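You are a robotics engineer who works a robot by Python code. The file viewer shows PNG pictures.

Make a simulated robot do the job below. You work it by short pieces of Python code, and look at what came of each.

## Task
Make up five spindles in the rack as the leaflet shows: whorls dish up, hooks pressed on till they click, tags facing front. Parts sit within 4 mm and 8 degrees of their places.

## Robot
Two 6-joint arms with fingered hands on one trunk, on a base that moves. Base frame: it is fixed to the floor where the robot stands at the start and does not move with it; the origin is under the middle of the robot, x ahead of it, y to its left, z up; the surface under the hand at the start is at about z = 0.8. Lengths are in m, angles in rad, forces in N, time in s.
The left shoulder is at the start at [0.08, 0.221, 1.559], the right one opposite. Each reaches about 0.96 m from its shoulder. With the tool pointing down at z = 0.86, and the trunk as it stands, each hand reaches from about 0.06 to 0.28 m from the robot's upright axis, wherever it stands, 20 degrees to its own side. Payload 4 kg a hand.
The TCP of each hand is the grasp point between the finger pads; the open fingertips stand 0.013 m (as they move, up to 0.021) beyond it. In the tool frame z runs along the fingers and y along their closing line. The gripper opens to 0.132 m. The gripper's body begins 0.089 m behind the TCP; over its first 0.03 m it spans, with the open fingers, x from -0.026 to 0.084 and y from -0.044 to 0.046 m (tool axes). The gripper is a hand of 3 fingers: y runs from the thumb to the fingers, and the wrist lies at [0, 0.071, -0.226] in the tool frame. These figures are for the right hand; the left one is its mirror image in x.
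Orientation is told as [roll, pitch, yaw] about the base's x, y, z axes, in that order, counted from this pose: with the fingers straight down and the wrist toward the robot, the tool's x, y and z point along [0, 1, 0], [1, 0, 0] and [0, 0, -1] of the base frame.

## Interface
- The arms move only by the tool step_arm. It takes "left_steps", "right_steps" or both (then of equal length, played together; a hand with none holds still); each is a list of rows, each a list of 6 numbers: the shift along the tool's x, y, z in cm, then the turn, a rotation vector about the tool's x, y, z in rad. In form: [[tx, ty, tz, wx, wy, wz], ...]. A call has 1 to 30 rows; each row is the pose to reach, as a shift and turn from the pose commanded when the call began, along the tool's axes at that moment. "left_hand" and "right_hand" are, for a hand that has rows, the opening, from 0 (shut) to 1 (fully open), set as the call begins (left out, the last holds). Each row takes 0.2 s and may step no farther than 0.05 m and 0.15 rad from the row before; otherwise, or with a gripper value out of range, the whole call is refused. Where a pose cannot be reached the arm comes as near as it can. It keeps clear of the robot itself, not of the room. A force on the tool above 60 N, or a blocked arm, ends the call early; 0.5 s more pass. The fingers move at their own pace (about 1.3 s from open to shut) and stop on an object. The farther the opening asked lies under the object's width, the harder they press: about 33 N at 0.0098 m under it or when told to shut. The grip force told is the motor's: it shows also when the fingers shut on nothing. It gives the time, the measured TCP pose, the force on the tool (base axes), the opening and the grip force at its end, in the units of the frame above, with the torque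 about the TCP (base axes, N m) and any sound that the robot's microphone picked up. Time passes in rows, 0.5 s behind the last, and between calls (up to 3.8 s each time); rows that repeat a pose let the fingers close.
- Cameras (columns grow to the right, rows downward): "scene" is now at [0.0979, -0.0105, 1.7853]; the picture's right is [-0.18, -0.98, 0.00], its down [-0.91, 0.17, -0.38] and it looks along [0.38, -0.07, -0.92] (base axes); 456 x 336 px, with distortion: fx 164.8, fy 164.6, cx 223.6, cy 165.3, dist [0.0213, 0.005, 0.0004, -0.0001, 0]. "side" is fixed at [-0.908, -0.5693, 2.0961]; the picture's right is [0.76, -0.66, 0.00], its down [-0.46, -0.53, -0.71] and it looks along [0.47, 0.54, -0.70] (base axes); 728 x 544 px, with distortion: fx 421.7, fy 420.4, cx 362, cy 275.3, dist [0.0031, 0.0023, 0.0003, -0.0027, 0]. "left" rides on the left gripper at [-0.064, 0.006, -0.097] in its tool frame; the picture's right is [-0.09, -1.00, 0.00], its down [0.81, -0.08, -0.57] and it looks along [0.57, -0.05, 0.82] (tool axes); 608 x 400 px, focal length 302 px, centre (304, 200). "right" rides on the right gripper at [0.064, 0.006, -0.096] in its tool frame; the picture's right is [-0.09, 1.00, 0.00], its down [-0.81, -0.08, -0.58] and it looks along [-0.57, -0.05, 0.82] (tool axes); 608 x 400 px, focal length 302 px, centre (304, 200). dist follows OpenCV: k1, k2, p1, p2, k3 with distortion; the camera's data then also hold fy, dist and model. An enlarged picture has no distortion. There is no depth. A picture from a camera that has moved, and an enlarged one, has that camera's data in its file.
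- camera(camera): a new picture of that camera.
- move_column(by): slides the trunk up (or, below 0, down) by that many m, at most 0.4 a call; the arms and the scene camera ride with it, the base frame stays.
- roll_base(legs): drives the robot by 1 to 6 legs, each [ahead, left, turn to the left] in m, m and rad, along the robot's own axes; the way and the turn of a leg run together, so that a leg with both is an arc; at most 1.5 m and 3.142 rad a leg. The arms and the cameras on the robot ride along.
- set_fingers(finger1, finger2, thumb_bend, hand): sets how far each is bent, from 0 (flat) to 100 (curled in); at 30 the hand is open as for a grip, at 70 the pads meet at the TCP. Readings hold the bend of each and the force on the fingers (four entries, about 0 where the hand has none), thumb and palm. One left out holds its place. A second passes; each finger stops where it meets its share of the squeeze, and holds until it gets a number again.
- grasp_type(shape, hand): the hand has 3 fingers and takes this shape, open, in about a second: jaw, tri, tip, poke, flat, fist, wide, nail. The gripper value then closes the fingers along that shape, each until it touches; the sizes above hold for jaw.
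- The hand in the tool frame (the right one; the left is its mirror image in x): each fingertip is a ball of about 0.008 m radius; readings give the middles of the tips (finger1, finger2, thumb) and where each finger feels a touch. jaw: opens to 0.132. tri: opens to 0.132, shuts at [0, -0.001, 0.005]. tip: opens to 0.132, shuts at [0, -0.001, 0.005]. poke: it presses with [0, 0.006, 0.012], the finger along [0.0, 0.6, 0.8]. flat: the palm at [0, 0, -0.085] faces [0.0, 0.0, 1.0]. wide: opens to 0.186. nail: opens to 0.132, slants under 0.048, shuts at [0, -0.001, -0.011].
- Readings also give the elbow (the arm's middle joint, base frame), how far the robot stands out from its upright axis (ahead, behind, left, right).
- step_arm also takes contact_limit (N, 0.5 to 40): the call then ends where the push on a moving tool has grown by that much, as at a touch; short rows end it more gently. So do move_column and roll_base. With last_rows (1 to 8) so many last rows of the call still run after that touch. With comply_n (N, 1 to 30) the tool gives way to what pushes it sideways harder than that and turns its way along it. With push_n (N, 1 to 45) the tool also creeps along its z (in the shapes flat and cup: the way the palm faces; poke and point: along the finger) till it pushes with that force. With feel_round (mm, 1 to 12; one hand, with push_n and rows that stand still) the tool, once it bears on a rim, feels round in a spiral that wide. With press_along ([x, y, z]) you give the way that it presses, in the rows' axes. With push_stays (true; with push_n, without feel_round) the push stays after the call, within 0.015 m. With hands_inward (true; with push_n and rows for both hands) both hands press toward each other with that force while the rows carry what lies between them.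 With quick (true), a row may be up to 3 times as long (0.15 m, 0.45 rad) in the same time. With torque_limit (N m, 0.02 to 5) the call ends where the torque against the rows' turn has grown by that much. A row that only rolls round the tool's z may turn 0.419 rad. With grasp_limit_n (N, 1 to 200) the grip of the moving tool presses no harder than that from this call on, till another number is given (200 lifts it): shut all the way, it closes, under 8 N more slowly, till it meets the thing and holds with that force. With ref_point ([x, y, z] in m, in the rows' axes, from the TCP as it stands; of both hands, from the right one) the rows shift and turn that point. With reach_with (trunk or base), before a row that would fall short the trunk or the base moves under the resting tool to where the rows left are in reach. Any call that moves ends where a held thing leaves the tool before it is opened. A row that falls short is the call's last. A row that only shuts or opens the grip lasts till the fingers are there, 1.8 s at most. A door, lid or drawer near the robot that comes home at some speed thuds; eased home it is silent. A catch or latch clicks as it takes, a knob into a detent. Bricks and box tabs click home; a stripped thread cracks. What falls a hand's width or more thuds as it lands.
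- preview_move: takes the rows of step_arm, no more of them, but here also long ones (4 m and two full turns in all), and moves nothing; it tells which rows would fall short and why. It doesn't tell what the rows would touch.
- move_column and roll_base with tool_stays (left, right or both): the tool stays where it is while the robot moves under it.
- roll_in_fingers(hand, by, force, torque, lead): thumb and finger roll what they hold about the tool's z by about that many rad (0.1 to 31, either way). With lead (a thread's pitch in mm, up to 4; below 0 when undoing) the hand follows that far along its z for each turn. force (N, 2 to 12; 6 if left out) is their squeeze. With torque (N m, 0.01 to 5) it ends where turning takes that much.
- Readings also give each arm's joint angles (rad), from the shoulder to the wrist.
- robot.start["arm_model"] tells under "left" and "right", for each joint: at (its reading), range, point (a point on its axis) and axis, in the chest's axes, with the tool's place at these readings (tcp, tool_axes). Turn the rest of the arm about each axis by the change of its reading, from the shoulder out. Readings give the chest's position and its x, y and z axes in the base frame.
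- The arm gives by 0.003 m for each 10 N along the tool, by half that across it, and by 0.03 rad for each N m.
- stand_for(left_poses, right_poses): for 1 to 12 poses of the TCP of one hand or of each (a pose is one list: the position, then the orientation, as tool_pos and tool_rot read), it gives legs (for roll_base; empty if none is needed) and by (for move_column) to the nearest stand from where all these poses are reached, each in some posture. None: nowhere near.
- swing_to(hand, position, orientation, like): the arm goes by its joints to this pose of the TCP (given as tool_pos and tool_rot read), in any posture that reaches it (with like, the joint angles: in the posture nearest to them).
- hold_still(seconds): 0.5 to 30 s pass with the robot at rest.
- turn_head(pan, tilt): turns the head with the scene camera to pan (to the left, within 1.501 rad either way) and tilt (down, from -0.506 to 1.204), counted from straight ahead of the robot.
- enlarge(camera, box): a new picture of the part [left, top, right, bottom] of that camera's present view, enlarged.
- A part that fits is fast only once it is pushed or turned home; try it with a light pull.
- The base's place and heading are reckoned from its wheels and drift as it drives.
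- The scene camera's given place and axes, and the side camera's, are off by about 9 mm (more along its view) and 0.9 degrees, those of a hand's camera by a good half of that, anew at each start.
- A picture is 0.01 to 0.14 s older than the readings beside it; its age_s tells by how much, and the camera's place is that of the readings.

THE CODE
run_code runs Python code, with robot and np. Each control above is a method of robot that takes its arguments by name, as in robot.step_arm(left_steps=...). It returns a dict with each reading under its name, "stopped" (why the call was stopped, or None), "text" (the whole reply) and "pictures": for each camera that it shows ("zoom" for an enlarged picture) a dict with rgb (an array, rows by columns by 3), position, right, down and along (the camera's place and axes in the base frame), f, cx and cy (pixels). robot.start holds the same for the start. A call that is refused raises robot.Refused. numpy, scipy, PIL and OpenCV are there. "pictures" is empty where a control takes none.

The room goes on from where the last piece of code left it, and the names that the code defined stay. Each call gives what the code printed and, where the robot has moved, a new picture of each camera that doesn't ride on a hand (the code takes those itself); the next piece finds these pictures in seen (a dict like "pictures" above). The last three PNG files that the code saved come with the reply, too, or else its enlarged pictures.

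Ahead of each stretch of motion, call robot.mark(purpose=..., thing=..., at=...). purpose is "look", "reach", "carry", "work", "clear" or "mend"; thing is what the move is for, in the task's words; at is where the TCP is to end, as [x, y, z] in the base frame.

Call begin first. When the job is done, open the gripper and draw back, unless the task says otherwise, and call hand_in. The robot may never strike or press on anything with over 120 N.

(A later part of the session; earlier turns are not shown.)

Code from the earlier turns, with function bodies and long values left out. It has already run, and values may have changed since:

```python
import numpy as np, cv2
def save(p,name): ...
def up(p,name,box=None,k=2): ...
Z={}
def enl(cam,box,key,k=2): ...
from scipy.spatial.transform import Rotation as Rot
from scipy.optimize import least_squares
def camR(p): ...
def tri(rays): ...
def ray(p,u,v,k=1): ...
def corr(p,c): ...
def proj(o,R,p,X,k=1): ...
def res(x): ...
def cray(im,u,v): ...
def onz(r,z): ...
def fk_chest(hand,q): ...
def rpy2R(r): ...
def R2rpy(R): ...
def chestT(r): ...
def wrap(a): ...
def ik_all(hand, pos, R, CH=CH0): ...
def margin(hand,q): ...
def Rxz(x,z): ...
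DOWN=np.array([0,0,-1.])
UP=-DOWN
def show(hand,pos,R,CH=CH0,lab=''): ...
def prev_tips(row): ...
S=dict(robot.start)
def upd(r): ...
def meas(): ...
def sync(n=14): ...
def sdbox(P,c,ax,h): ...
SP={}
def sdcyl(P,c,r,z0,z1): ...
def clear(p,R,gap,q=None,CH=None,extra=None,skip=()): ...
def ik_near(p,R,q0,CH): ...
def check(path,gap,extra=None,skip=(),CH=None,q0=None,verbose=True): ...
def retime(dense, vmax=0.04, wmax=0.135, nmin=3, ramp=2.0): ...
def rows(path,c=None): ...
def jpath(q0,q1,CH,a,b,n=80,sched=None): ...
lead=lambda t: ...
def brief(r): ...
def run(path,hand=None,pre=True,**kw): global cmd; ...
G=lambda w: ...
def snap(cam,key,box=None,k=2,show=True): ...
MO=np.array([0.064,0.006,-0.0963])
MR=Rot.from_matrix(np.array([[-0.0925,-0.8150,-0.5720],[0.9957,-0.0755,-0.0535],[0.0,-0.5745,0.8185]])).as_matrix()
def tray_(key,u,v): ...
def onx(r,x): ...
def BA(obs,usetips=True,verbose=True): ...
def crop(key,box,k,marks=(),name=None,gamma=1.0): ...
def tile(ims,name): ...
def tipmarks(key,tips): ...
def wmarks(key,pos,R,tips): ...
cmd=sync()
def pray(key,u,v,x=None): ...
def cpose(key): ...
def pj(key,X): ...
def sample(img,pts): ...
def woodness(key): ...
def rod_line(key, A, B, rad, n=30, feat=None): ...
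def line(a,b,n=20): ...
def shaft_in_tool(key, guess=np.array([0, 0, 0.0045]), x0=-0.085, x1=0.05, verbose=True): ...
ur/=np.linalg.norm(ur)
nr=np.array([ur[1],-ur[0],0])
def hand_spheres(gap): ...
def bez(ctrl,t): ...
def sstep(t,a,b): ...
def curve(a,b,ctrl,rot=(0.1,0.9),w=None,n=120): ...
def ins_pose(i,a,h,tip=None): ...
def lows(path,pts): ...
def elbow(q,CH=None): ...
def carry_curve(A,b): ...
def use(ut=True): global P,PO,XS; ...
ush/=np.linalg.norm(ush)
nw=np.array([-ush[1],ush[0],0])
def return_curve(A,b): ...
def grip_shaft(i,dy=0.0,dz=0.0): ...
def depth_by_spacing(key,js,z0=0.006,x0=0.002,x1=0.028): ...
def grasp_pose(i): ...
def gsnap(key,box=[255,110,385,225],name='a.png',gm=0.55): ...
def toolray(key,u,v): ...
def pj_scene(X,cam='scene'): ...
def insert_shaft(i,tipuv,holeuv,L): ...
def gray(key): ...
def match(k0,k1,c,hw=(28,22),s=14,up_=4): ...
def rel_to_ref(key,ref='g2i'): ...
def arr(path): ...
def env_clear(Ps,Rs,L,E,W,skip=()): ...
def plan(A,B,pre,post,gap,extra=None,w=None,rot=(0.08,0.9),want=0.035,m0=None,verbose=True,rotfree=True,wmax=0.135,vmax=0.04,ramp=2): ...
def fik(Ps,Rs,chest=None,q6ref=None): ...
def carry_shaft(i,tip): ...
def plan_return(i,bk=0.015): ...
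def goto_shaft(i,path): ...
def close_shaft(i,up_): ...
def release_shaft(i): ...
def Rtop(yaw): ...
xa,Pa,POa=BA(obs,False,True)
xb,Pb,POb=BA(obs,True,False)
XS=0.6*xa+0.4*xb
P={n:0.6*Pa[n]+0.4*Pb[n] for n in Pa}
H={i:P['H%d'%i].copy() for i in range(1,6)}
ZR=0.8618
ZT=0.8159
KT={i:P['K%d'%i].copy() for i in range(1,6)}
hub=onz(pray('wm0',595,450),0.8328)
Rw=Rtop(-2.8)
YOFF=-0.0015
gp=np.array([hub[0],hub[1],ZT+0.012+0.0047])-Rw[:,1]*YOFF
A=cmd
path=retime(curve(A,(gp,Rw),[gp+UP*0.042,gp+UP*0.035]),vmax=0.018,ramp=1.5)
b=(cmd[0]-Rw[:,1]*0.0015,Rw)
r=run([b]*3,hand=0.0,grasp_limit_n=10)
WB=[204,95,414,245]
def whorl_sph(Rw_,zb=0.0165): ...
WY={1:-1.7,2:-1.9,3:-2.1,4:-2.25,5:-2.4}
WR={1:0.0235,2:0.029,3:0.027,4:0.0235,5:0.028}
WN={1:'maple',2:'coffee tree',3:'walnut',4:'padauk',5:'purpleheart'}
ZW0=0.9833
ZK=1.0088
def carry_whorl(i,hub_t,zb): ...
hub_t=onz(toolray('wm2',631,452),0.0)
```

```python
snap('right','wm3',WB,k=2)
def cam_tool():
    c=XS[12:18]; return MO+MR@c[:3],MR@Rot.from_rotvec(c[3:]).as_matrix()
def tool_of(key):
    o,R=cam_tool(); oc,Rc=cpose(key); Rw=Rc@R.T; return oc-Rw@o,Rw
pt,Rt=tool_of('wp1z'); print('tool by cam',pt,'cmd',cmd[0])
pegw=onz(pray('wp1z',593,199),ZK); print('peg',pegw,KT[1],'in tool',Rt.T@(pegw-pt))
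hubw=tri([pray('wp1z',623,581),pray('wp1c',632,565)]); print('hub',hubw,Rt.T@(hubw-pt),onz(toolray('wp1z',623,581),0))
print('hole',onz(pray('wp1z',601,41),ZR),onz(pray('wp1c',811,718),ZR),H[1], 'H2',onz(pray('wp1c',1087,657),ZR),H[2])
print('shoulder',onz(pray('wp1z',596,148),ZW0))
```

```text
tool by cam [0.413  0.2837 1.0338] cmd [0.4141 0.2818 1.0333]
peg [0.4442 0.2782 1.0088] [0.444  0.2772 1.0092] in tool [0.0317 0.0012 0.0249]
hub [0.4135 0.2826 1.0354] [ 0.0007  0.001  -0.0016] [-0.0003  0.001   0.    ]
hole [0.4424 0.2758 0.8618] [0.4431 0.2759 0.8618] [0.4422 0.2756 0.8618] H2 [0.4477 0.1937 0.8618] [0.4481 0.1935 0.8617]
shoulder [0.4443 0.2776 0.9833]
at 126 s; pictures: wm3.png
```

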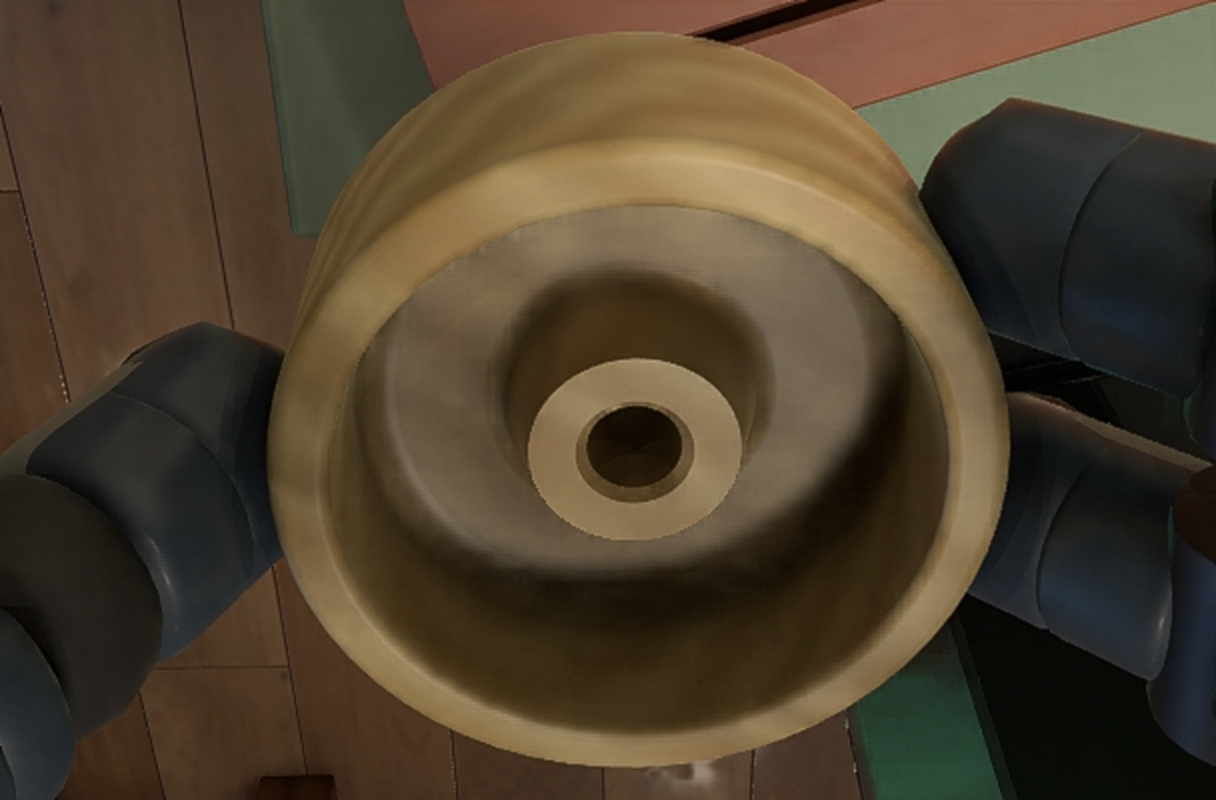

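```python
from scipy.ndimage import gaussian_filter, binary_erosion
def hp(key,s1=0.8,s2=3.0):
    g=np.log(gray(key)+8); return gaussian_filter(g,s1)-gaussian_filter(g,s2)
RC=[P['cBL'],P['cBR'],P['cFR'],P['cFL']]
def rackmask(key):
    a=np.asarray(Z[key]['rgb']).astype(float); m=(a[...,0]>1.32*a[...,1])&(a[...,0]>1.7*a[...,2])&(a[...,0]>50)
    m=cv2.morphologyEx(m.astype(np.uint8),cv2.MORPH_CLOSE,np.ones((11,11),np.uint8)); return binary_erosion(m,iterations=3)
def track(k0,k1,verbose=True,pose0=None):
    # pose of picture k1 from the rack's top, taking k0's pose as true
    o0,R0=cpose(k0) if pose0 is None else pose0; o1,R1=cpose(k1); p0,p1=Z[k0],Z[k1]
    gx,gy=np.meshgrid(np.arange(-0.052,0.053,0.0006),np.arange(-0.208,0.209,0.0006)); c=np.mean(RC,axis=0)
    X=c+gx.reshape(-1,1)*nr+gy.reshape(-1,1)*ur; X[:,2]=ZR
    def pr_(o,R,p,X): q=(X-o)@R; return np.stack([p['f']*q[:,0]/q[:,2]+p['cx'],p['f']*q[:,1]/q[:,2]+p['cy']],1)
    u0=pr_(o0,R0,p0,X);u1=pr_(o1,R1,p1,X); ok=np.ones(len(X),bool)
    for u,k in ((u0,k0),(u1,k1)):
        ok&=(u[:,0]>6)&(u[:,0]<602)&(u[:,1]>6)&(u[:,1]<394); ok&=sample(rackmask(k).astype(float),np.clip(u,1,[607,399]))>0.99
    for i in range(1,6):
        for (o,R,p,u) in ((o0,R0,p0,u0),(o1,R1,p1,u1)):
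            for zz in np.linspace(0.0,0.147,22):
                q=R.T@(H[i]+UP*zz-o)
                if q[2]>0.02: ok&=np.linalg.norm(u-pr_(o,R,p,(H[i]+UP*zz)[None])[0],axis=1)>p['f']*0.009/q[2]+3
    X=X[ok];u0=u0[ok]; x=np.zeros(6); piv=o1
    for s1,s2 in ((2.0,6.0),(0.8,3.0)):
        A0=sample(hp(k0,s1,s2),u0); I1=hp(k1,s1,s2); sel=np.abs(A0)>0.25*A0.std()
        def res(x):
            B=sample(I1,pr_(o1+x[:3],Rot.from_rotvec(x[3:]).as_matrix()@R1,p1,X[sel])); gain=(B@A0[sel])/(A0[sel]@A0[sel])
            return np.concatenate([(B/max(gain,0.5)-A0[sel])/(A0[sel].std()*3.0),x[3:]/0.003,x[:3]/0.002])
        s=least_squares(res,x,x_scale=1e-3,diff_step=None,loss='soft_l1',f_scale=1.0,jac='3-point'); x=s.x
    B=sample(I1,pr_(o1+x[:3],Rot.from_rotvec(x[3:]).as_matrix()@R1,p1,X[sel]))
    if verbose: print('track n',sel.sum(),'corr %.2f'%np.corrcoef(B,A0[sel])[0,1],'dx',np.round(x[:3]*1000,2),'drot',np.round(x[3:],4))
    oc,Rc=o1+x[:3],Rot.from_rotvec(x[3:]).as_matrix()@R1; o,R=cam_tool(); Rw_=Rc@R.T
    return oc-Rw_@o,Rw_
ur=(H[1]-H[5]); ur[2]=0; ur/=np.linalg.norm(ur); nr=np.array([ur[1],-ur[0],0])
hole_t=np.array([0.0001,0.0007,0.0160])
A=cmd; dl=pegw-(pt+Rt@hole_t); dl[2]=0; err=pt-A[0]; err[2]=0
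tg=A[0]+dl+0.5*err+DOWN*0.005
path=retime(curve(A,(tg,A[1]),[A[0]+dl*0.8]),vmax=0.012,ramp=1)+[(tg,A[1])]
r=run(path); snap('right','wh1',k=2)
p1,R1=track('wp1','wh1'); print('peg - hole (tool, mm)',np.round(R1.T@(pegw-(p1+R1@hole_t))*1000,2))
p1_,R1_=tool_of('wh1'); print('by reading',np.round(R1_.T@(pegw-(p1_+R1_@hole_t))*1000,2))
```

```text
t=127.3 stopped: None pos [0.4441 0.2776 1.0286] d(mm) [-0.7 -0.4  0.3] dR [-0.005  0.004 -0.003] F [1.5, 0.1, -0.1] T [0.0, 0.02, -0.01] gap 0.0436 grip 9.6
    ["right joints allow a turn about the tool's z of: [0.524, -0.698]"]
track n 2741 corr 0.99 dx [-0.02  0.01 -0.63] drot [ 0.0006 -0.0002  0.001 ]
peg - hole (tool, mm) [ 0.25 -0.54  3.11]
by reading [ 0.24 -0.57  3.75]
at 127 s; pictures: scene, side, wh1.png
```

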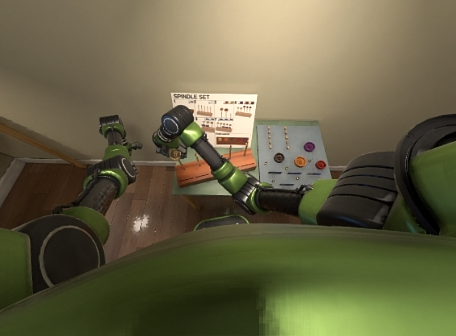

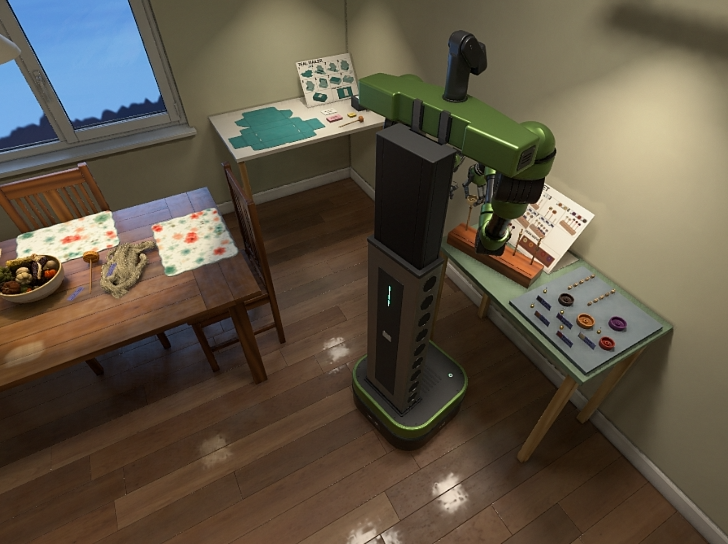

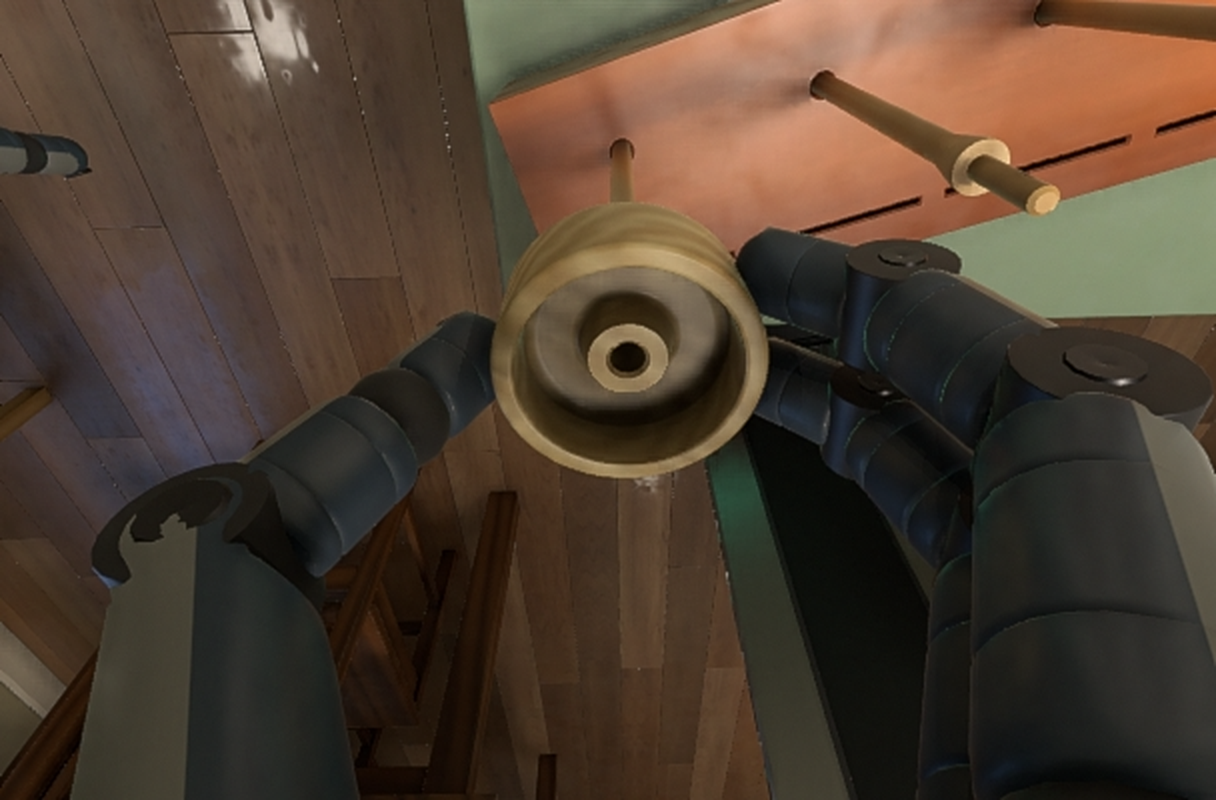

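```python
def lower_whorl(i,h,corr_=np.zeros(3),pegw=None):
    A=cmd; cen=H[i]-pegw; cen[2]=0; tot=h+0.0255+0.003; n=10; path=[]
    for k in range(n):
        dz=tot*((k+1)/n)**1.25; f=np.clip((dz-h-0.003)/0.008,0,1); path.append((A[0]+corr_+cen*0.6*f+DOWN*dz,A[1]))
    r=run(path,contact_limit=3); print('went',A[0][2]-cmd[0][2],'of',h+0.0255,S['right_finger forces'])
    snap('right','wd%d'%i,WB,k=2); return r
r=lower_whorl(1,0.0033,pegw=pegw)
```

```text
t=130.1 stopped: stopped in row 10 (right hand): the force on the tool changed by as much as was asked; the commanded pose now lies on the row's line, as far along as the tool got pos [0.4436 0.276  0.9982] d(mm) [-0.2  0.4 -0.2] dR [-0.004  0.004 -0.003] F [0.7, 0.0, 1.4] T [-0.02, -0.01, -0.03] gap 0.0434 grip 9.8
    ["right joints allow a turn about the tool's z of: [0.524, -0.873]", "stopped in row 10 (right hand): the force on the tool changed by as much as was asked; the commanded pose now lies on the row's line, as far along as the tool got"]
went 0.029882431603163395 of 0.0288 [5.0, 5.0, 0.0, 0.0, 9.9, 0.1]
at 130 s; pictures: scene, side, wd1.png
```

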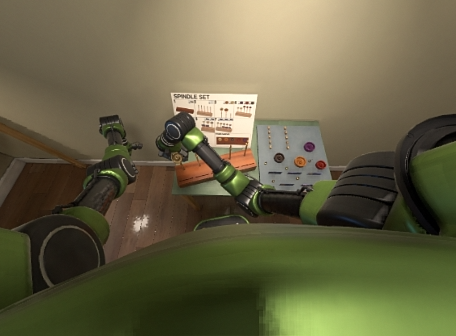

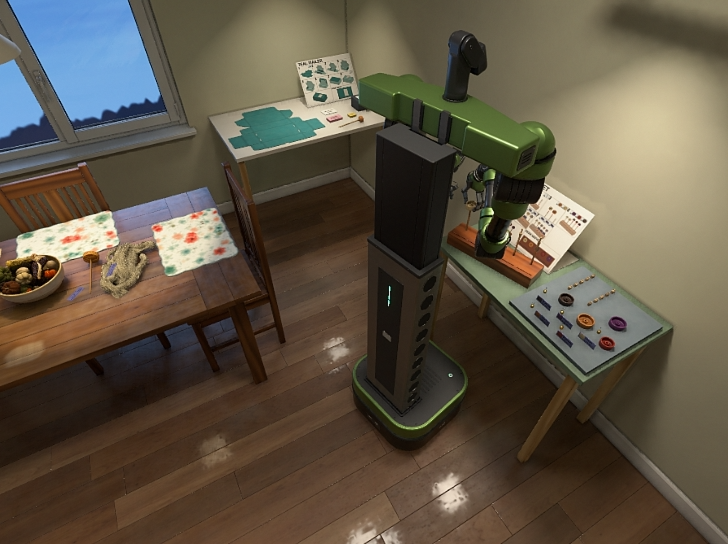

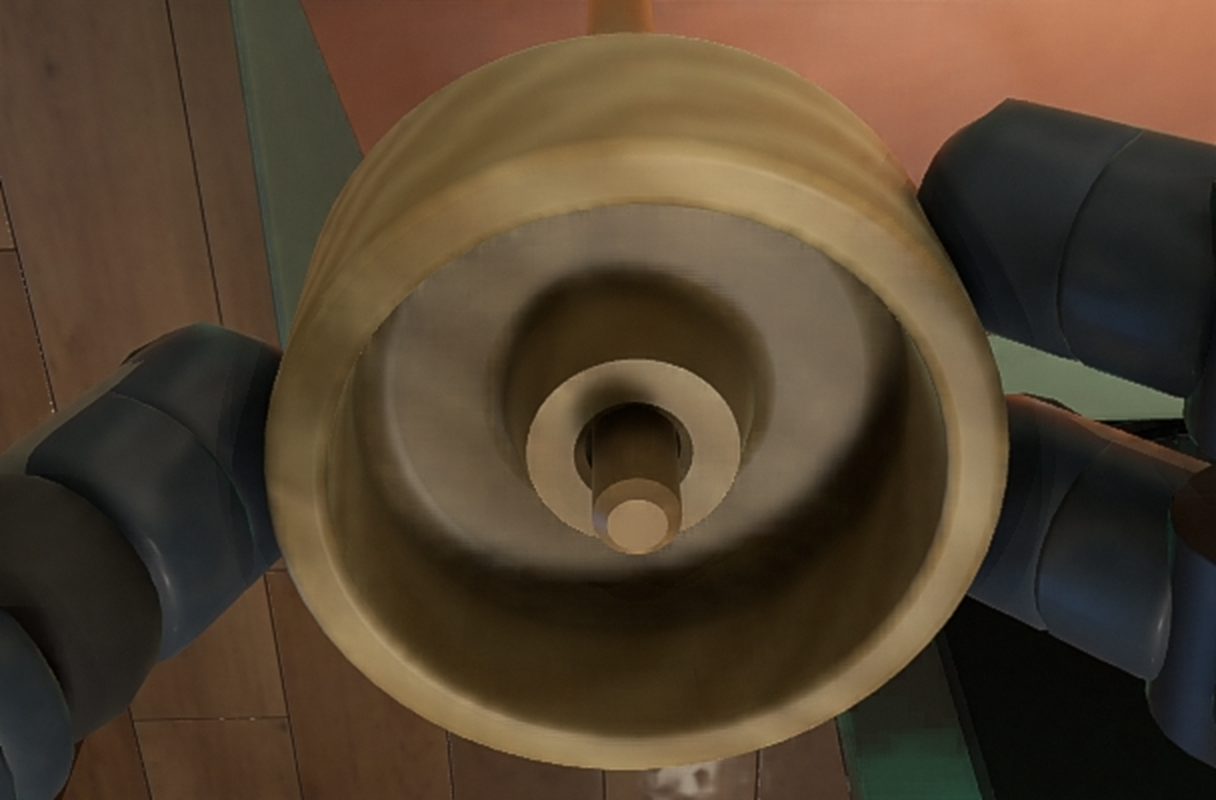

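```python
def release_whorl(i):
    A=cmd; e=A[0]+UP*0.032
    robot.mark(purpose='clear',thing=WN[i]+' whorl',at=list(map(float,e)))
    r=run([A,(A[0]+UP*0.003,A[1]),(A[0]+UP*0.013,A[1]),(A[0]+UP*0.026,A[1]),(e,A[1])],hand=G(2*WR[i]+0.008)); SP[i]=(1.010,WR[i]); return r
release_whorl(1); snap('right','wr1',k=2)
for key,f1,f2,t2 in (('wm0',(968,258),(1165,370),(130,528)),('v1',(822,261),(1015,352),(245,490)),('g2i',(780,262),(968,352),(285,475))):
    print(key,onx(toolray(key,*f1),0.020),onx(toolray(key,*f2),0.0215),onx(toolray(key,*t2),0.0095))
TAGS={n:(P['g'+n+'A'],P['g'+n+'B']) for n in ['Wal','Pur','Map','Cof','Pad']}; print(TAGS)
HK={}
for n,a_,b_ in (('A',(322,582),(159,274)),('B',(418,811),(26,425)),('C',(589,643),(335,488)),('D',(732,776),(330,645)),('E',(886,550),(716,691))):
    HK[n]=tri([pray('tray_c2',*a_),pray('tray_s2',*b_)])
print(HK)
```

```text
t=132.2 stopped: None pos [0.4447 0.277  1.0318] d(mm) [0.9 1.4 1.4] dR [-0.001  0.001 -0.006] F [-0.8, 0.1, 0.7] T [0.01, -0.01, 0.03] gap 0.0543 grip 0.1
    ["right joints allow a turn about the tool's z of: [0.524, -0.698]"]
wm0 [ 0.02    0.0522 -0.0133] [ 0.0215  0.0551 -0.0466] [ 0.0095 -0.0614 -0.0454]
v1 [ 0.02    0.0323 -0.0094] [ 0.0215  0.0436 -0.0411] [ 0.0095 -0.0493 -0.0399]
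g2i [ 0.02    0.0262 -0.0083] [ 0.0215  0.0391 -0.0403] [ 0.0095 -0.045  -0.0376]
{'Wal': (array([ 0.3558, -0.1643,  0.8426]), array([ 0.341 , -0.2331,  0.8431])), 'Pur': (array([ 0.334 , -0.2673,  0.8425]), array([ 0.3189, -0.3354,  0.843 ])), 'Map': (array([ 0.3116, -0.3704,  0.8429]), array([ 0.2969, -0.4385,  0.8431])), 'Cof': (array([ 0.2808, -0.2048,  0.8427]), array([ 0.2659, -0.2732,  0.8429])), 'Pad': (array([ 0.2573, -0.3127,  0.843 ]), array([ 0.2426, -0.3809,  0.843 ]))}
{'A': array([ 0.4122, -0.1659,  0.8237]), 'B': array([ 0.3047, -0.1762,  0.8233]), 'C': array([ 0.3637, -0.2706,  0.8243]), 'D': array([ 0.2953, -0.3095,  0.8241]), 'E': array([ 0.3816, -0.4122,  0.8239])}
at 132 s; pictures: scene, side, wr1.png
```

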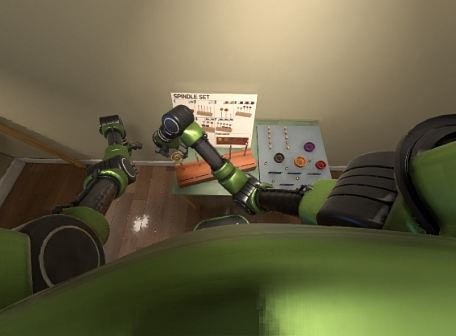

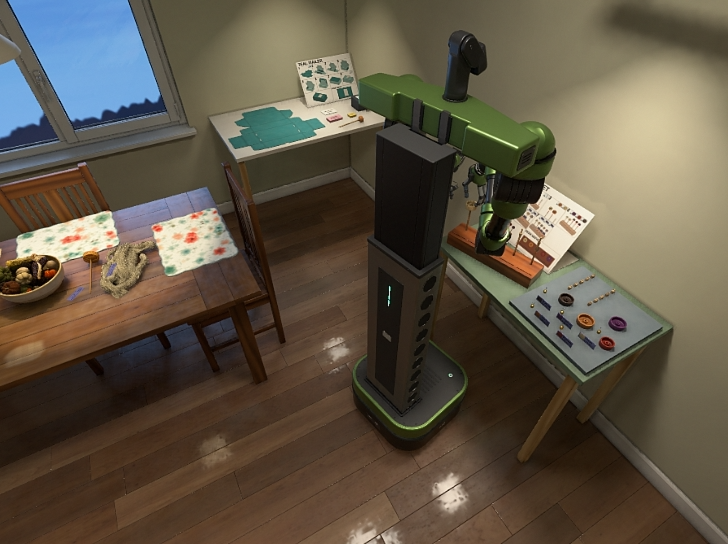

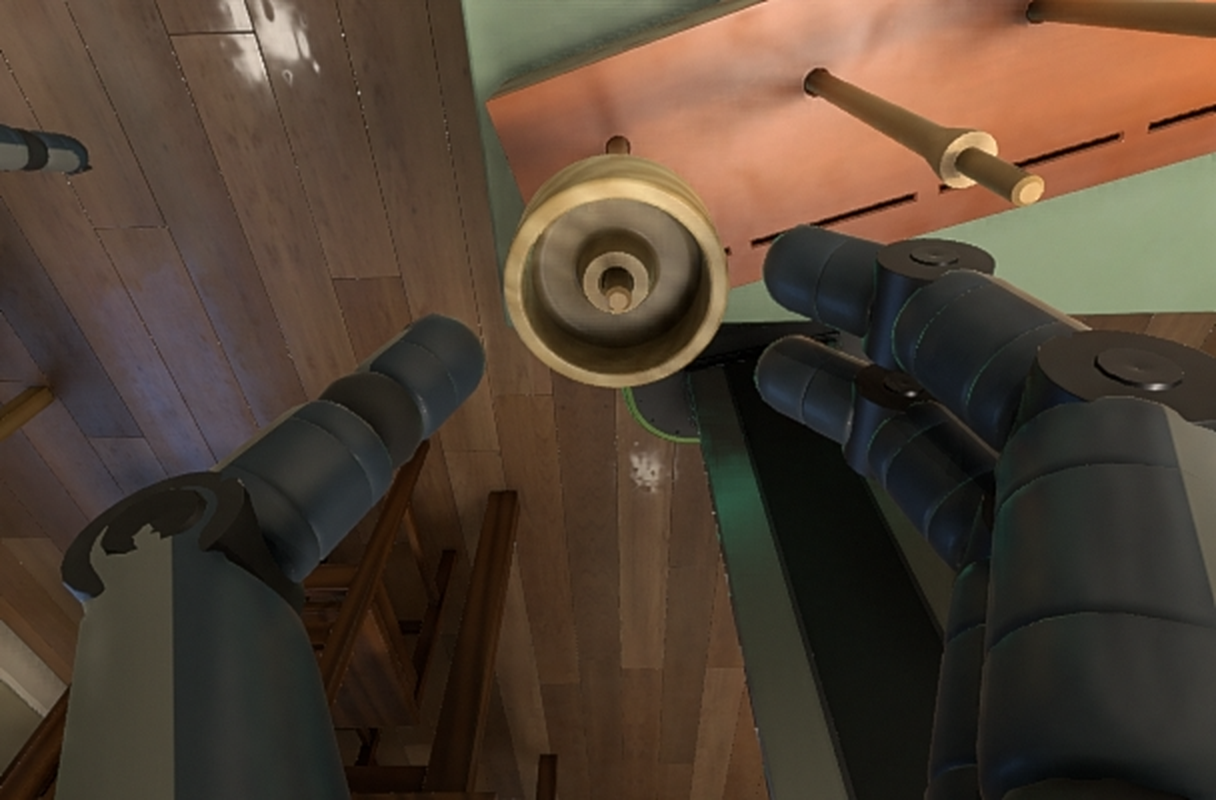

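```python
def hand_spheres(gap):
    y=gap/2+0.008; L=[]
    for x,s in ((0.012,1),(-0.012,1),(0,-1)):
        j2=0.0245+0.42*gap-(0.001 if s<0 else 0); j1=0.0385+0.255*gap+(0.006 if s<0 else 0)
        pts=[np.array([x,s*y,0.005]),np.array([x,s*j2,-0.008-0.08*gap]),np.array([x,s*j1,-0.039-0.11*gap]),np.array([x,s*0.033,-0.09])]; rs=[0.0085,0.0095,0.0115,0.012]
        for k in range(3):
            for t in (0,.5): L.append((*(pts[k]*(1-t)+pts[k+1]*t),rs[k]*(1-t)+rs[k+1]*t))
    L+=[(0,0.018,-0.112,0.028),(0,-0.017,-0.112,0.028),(0.062,0.004,-0.102,0.022),(0.04,0.004,-0.11,0.015),(0,-0.03,-0.13,0.03),(-0.035,-0.012,-0.12,0.016),(0,0,-0.14,0.035),(0,0.026,-0.172,0.038),(0,0.071,-0.226,0.064)]
    return np.array(L)
WKEY={1:'Wmap2',2:'Wor',3:'Wwal',4:'Wred',5:'Wpur'}
TRAYOBJ={}
for n,(a_,b_) in TAGS.items():
    c=(a_+b_)/2; c=np.array([c[0],c[1],0.829]); d=(a_-b_); d[2]=0; d/=np.linalg.norm(d)
    TRAYOBJ['tag'+n]=(lambda Pt,c=c,d=d:sdbox(Pt,c,[np.cross(d,UP),d,UP],np.array([0.001,0.035,0.014])))
for n,c in HK.items(): TRAYOBJ['hook'+n]=(lambda Pt,c=c:np.minimum(sdcyl(Pt,c,0.0065,0.815,0.829),sdcyl(Pt,c,0.007,0.83,0.846)))
for i in (2,3,4,5): TRAYOBJ['wh%d'%i]=(lambda Pt,i=i:sdcyl(Pt,P[WKEY[i]],WR[i],0.815,0.8365))
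TRAYOBJ['crad']=lambda Pt:np.min([sdbox(Pt,np.array([*(P['T1']+nw*0.0341*k+ush*s_)[:2],0.824]),[nw,ush,UP],np.array([0.009,0.004,0.009])) for k in range(5) for s_ in (0.039,0.146)],axis=0)
def tray_clear(p,R,gap,skip=()):
    L=hand_spheres(gap); Pt=p+L[:,:3]@R.T; o={k:float((f(Pt)-L[:,3]).min()) for k,f in TRAYOBJ.items() if k not in skip}; k=min(o,key=o.get); return k,round(o[k],4)
ZG=ZT+0.0135+0.0047
for i in (2,3,4,5):
    p_=np.array([*P[WKEY[i]][:2],ZG]); print(i,[(yaw,)+tray_clear(p_,Rtop(yaw),2*WR[i]+0.012,['wh%d'%j for j in range(1,i+1)])+(round(float(fik(np.array([p_]),np.array([Rtop(yaw)]),q6ref=1.5)[4][0]),2),) for yaw in (-2.2,-2.4,-2.6,-2.8,-3.0,-3.2,-3.4)])
```

```text
2 [(-2.2, 'hookE', 0.0033, 0.21), (-2.4, 'hookE', 0.0129, 0.32), (-2.6, 'tagMap', 0.0108, 0.45), (-2.8, 'tagMap', 0.0105, 0.57), (-3.0, 'tagPur', 0.0088, 0.7), (-3.2, 'tagPur', 0.0037, 0.73), (-3.4, 'tagPur', 0.0053, 0.51)]
3 [(-2.2, 'hookC', 0.0118, 0.36), (-2.4, 'hookC', 0.003, 0.49), (-2.6, 'hookC', -0.0006, 0.62), (-2.8, 'hookC', 0.004, 0.74), (-3.0, 'hookC', -0.0005, 0.65), (-3.2, 'hookC', 0.0022, 0.41), (-3.4, 'hookC', 0.0105, 0.14)]
4 [(-2.2, 'hookE', -0.0072, 0.14), (-2.4, 'hookE', -0.0034, 0.24), (-2.6, 'hookE', 0.0053, 0.36), (-2.8, 'tagMap', 0.0136, 0.47), (-3.0, 'tagMap', 0.005, 0.59), (-3.2, 'tagMap', -0.0038, 0.71), (-3.4, 'tagMap', -0.0045, 0.75)]
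5 [(-2.2, 'crad', 0.0564, 0.34), (-2.4, 'hookE', 0.0495, 0.44), (-2.6, 'hookE', 0.039, 0.55), (-2.8, 'hookE', 0.0292, 0.66), (-3.0, 'hookE', 0.0214, 0.77), (-3.2, 'hookE', 0.0176, 0.76), (-3.4, 'hookE', 0.0192, 0.53)]
at 132 s; pictures: none, as the robot has not moved
```

```python
GY={2:-2.5,3:-2.1,4:-2.8,5:-2.5}
def reach_whorl(i):
    A=cmd; R=Rtop(GY[i]); gp=np.array([*P[WKEY[i]][:2],ZG])-R[:,1]*0.0006; b0=(gp+UP*0.034,R)
    path=plan(A,b0,[A[0]+UP*0.03],[b0[0]+UP*0.08],2*WR[i]+0.012,rot=(0.05,0.9),want=0.04,vmax=0.045)
    robot.mark(purpose='reach',thing=WN[i]+' whorl',at=list(map(float,gp)))
    run(path,hand=G(2*WR[i]+0.012)); key='wa%d'%i; snap('right',key,k=2,show=False)
    uv=pj(key,P[WKEY[i]]); crop(key,(0,0,608,400),2,[(*uv,6,'lime')],key+'.png',gamma=0.7); print('predicted',uv*2)
reach_whorl(2)
```

```text
rows 18 elbow 0.071 jm 0.12 dq 0.15 qend [ 0.9   0.06 -0.    1.69  0.7  -1.7   1.71] {'trayparts': 0.041, 'sp1': 0.044, 'sp2': 0.043, 'sp3': 0.041, 'sp4': 0.04, 'sp5': 0.041}
t=137.0 stopped: None pos [ 0.3844 -0.3525  0.8689] d(mm) [-0.8  1.9  0.8] dR [-0.002  0.001 -0.001] F [-0.5, 0.3, -0.5] T [0.0, 0.02, 0.02] gap 0.0692 grip 0.1
    ["right joints allow a turn about the tool's z of: [1.222, -0.524]"]
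predicted [628.454  277.8793]
at 137 s; pictures: scene, side, wa2.png
```

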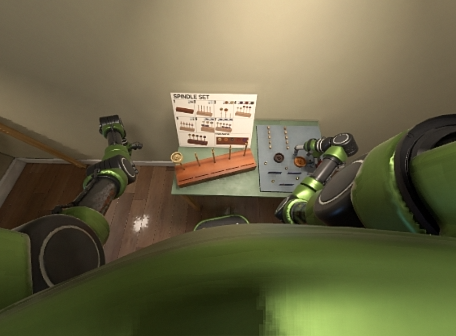

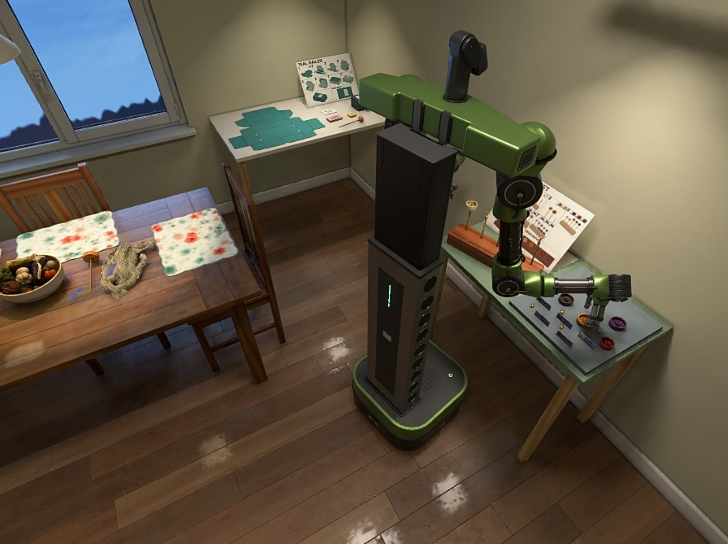

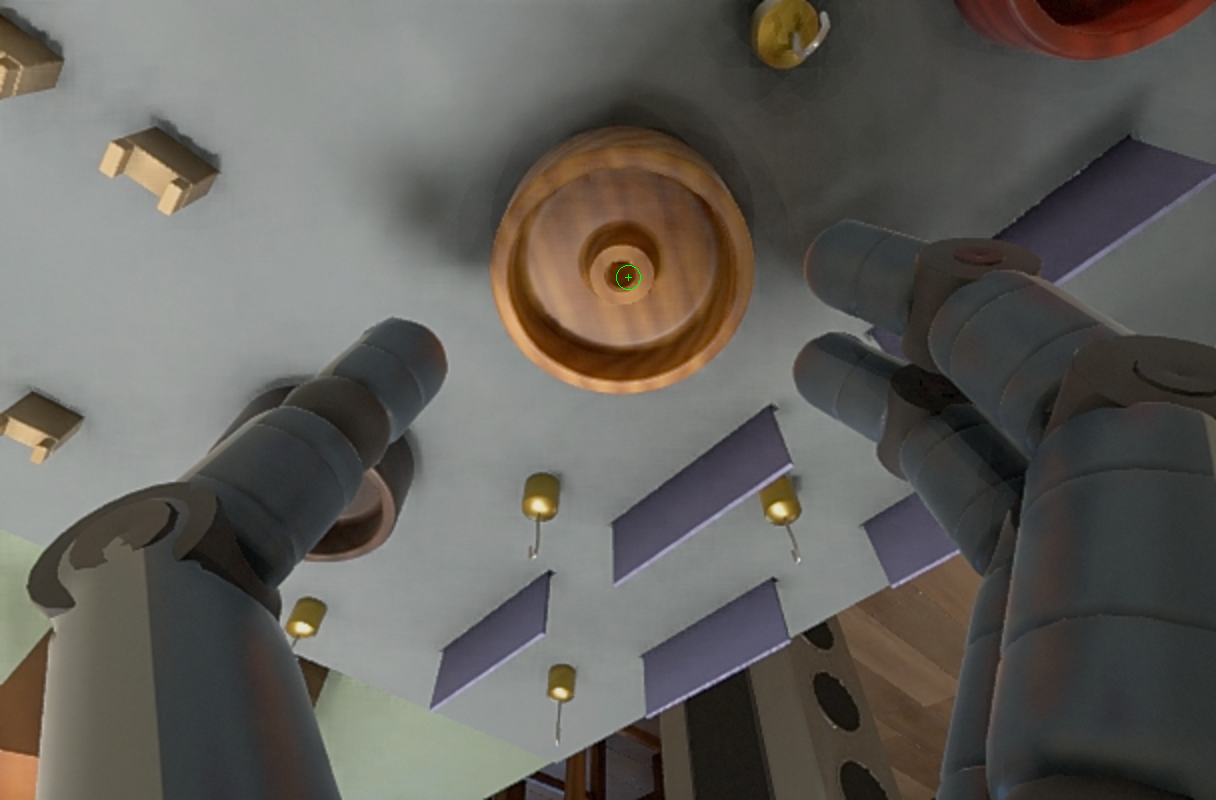

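```python
snap('right','hkE1',[345,0,445,66],k=2,show=False); snap('right','hkCDB1',[225,225,455,385],k=2)
def grip_whorl(i,uv):
    key='wa%d'%i; A=cmd; R=A[1]; hz=0.5*(A[0][2]+meas()[0][2])-0.8328
    h=onz(toolray(key,*uv),hz); print('hub in tool',h); err=meas()[0]-A[0]; err[2]=0
    gp=A[0]+R@np.array([h[0],h[1]-0.0006,0])+0.4*err; gp[2]=ZG
    run(retime(line(A,(gp,R)),vmax=0.013,ramp=1))
    r=run([cmd]*3,hand=0.0,grasp_limit_n=10); print(S['right_fingertips'],S['right_finger forces'],r.get('right_touch'))
    snap('right','wg%d'%i,WB,k=2)
WB=[194,85,430,255]
grip_whorl(2,(622,275)); up(Z['hkE1'],'a.png',k=1.5)
```

```text
hub in tool [0.0012 0.0006 0.0357]
t=138.1 stopped: None pos [ 0.3852 -0.3533  0.8341] d(mm) [-0.3  1.3  0. ] dR [-0.002  0.001 -0.001] F [0.8, 0.1, -0.2] T [0.0, 0.02, -0.02] gap 0.0692 grip 0.0
    ["right joints allow a turn about the tool's z of: [1.222, -0.698]"]
t=139.6 stopped: None pos [ 0.3851 -0.3532  0.8341] d(mm) [-0.4  1.4  0. ] dR [-0.002  0.001 -0.001] F [0.5, -0.2, -0.2] T [-0.01, 0.02, 0.01] gap 0.0536 grip 10.0
    ["right joints allow a turn about the tool's z of: [1.222, -0.698]"]
[[0.0127, 0.0349, 0.0055], [-0.0125, 0.0355, 0.0043], [-0.0004, -0.0343, 0.004]] [5.5, 5.4, 0.1, 0.0, 10.7, 0.0] [[0.01, 0.0306, 0.005], [-0.0087, 0.0289, 0.0045], [-0.0001, -0.0286, 0.0035]]
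at 140 s; pictures: scene, side, hkCDB1.png, wg2.png, a.png
```

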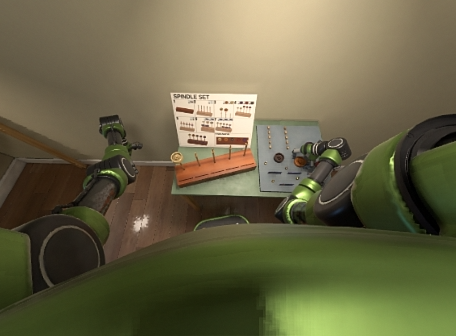

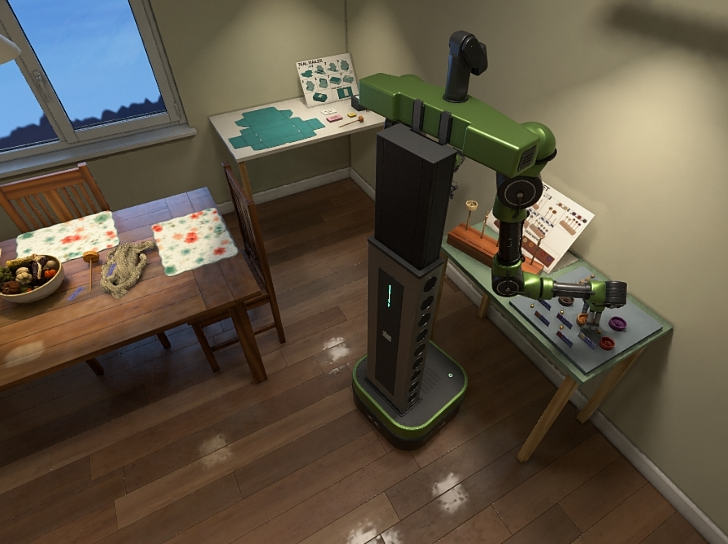

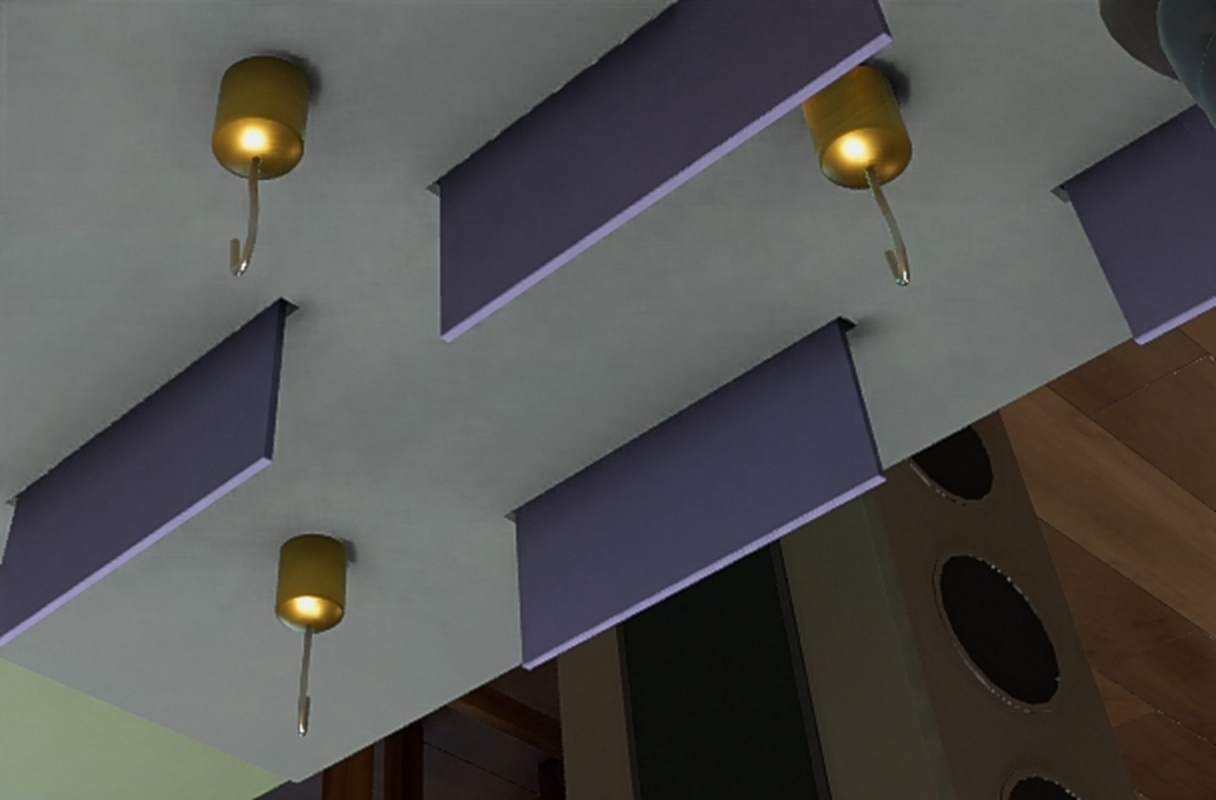

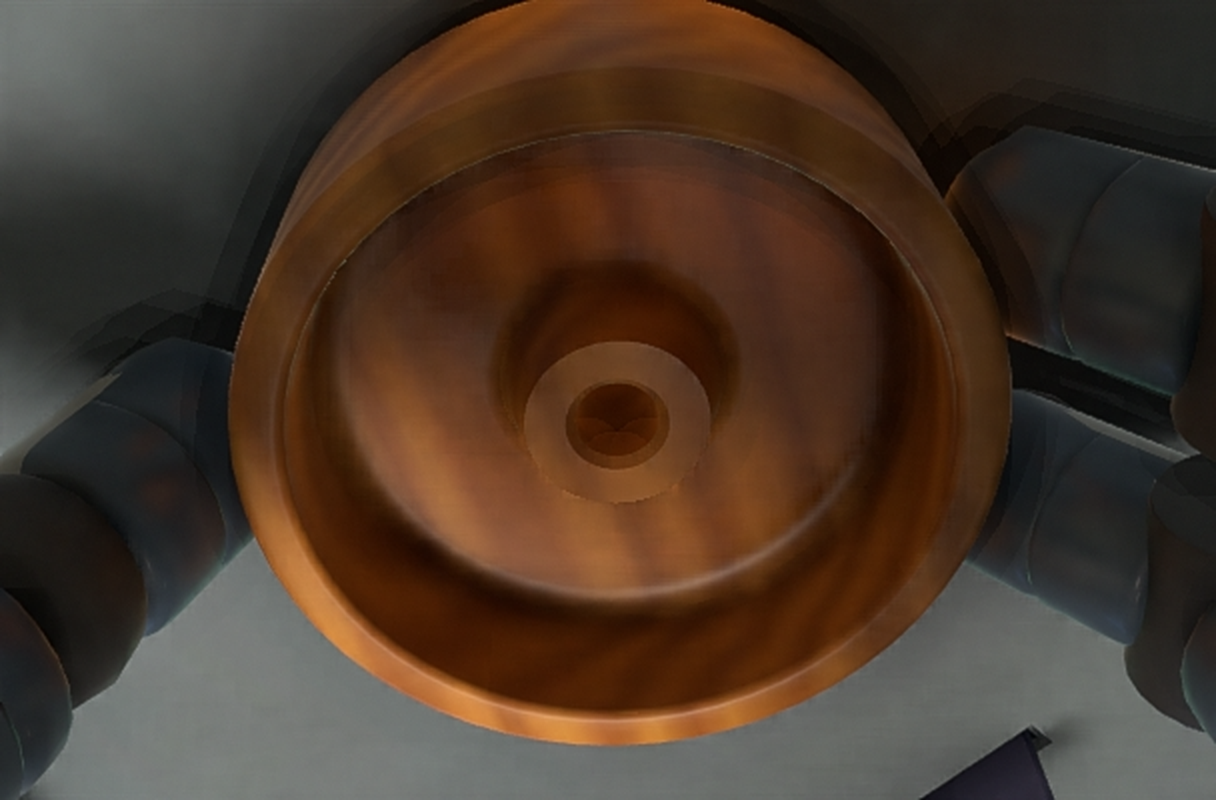

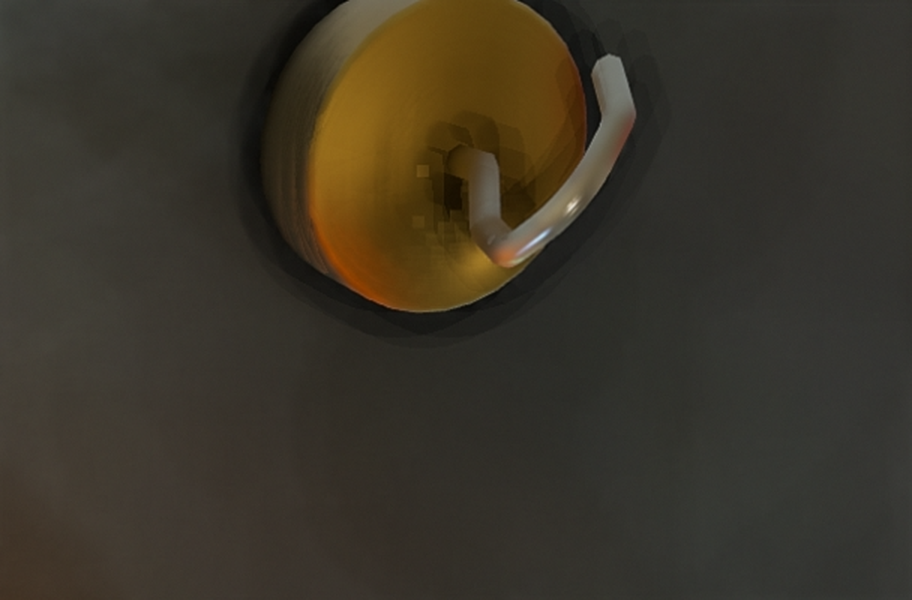

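```python
def hub_fit(key,uL,uR,vT,vB,rh=None,z=None):
    # hub's top face from its extreme points in the picture
    o,Rc=cam_tool(); a=np.linspace(0,2*np.pi,360)
    def ext(x):
        zz=x[2] if z is None else z; rr=rh if z is None else x[2]
        X=np.stack([x[0]+rr*np.cos(a),x[1]+rr*np.sin(a),zz+0*a],1); q=(X-o)@Rc; u=(Z[key]['f']*q[:,0]/q[:,2]+Z[key]['cx'])*2; v=(Z[key]['f']*q[:,1]/q[:,2]+Z[key]['cy'])*2
        return np.array([u.min()-uL,u.max()-uR,v.min()-vT,v.max()-vB])
    s=least_squares(ext,[0,0,0.003 if z is None else 0.007],x_scale=1e-3); return s.x,np.round(s.fun,1)
print(hub_fit('wm3',528,742,358,541,z=-0.0006)); RH=hub_fit('wm3',528,742,358,541,z=-0.0006)[0][2]
hub_t,_=hub_fit('wg2',524,711,341,503,rh=RH); print(hub_t,_,onz(toolray('wg2',617,425),0.001))
carry_whorl(2,hub_t,0.0175)
```

```text
(array([0.    , 0.001 , 0.0075]), array([ 0., -0., -0.,  0.]))
[0.0009 0.0011 0.0012] [-0.1  0.1  0.1 -0.1] [0.0011 0.0011 0.001 ]
rows 17 elbow 0.062 jm 0.12 dq 0.14 qend [-0.62  0.14  0.    2.1   0.38 -1.65  2.67] {'trayparts': 0.035, 'sp1': 0.044, 'sp2': 0.022, 'sp3': 0.039, 'sp4': 0.038, 'sp5': 0.038}
t=144.1 stopped: None pos [0.4134 0.2068 1.0354] d(mm) [0.6 0.3 1.1] dR [0.004 0.002 0.002] F [0.7, -0.3, 0.8] T [-0.01, -0.01, -0.02] gap 0.0534 grip 9.7
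    ["right joints allow a turn about the tool's z of: [0.349, -0.698]"]
[[0.0127, 0.0349, 0.0055], [-0.0125, 0.0355, 0.0043], [-0.0004, -0.0343, 0.004]] [5.4, 5.2, 0.0, 0.1, 10.3, 0.0] [[0.0089, 0.0297, 0.0045], [-0.0082, 0.0287, 0.0055], [0.0003, -0.0289, 0.0046]]
at 144 s; pictures: scene, side, wp2z.png, wp2c.png
```

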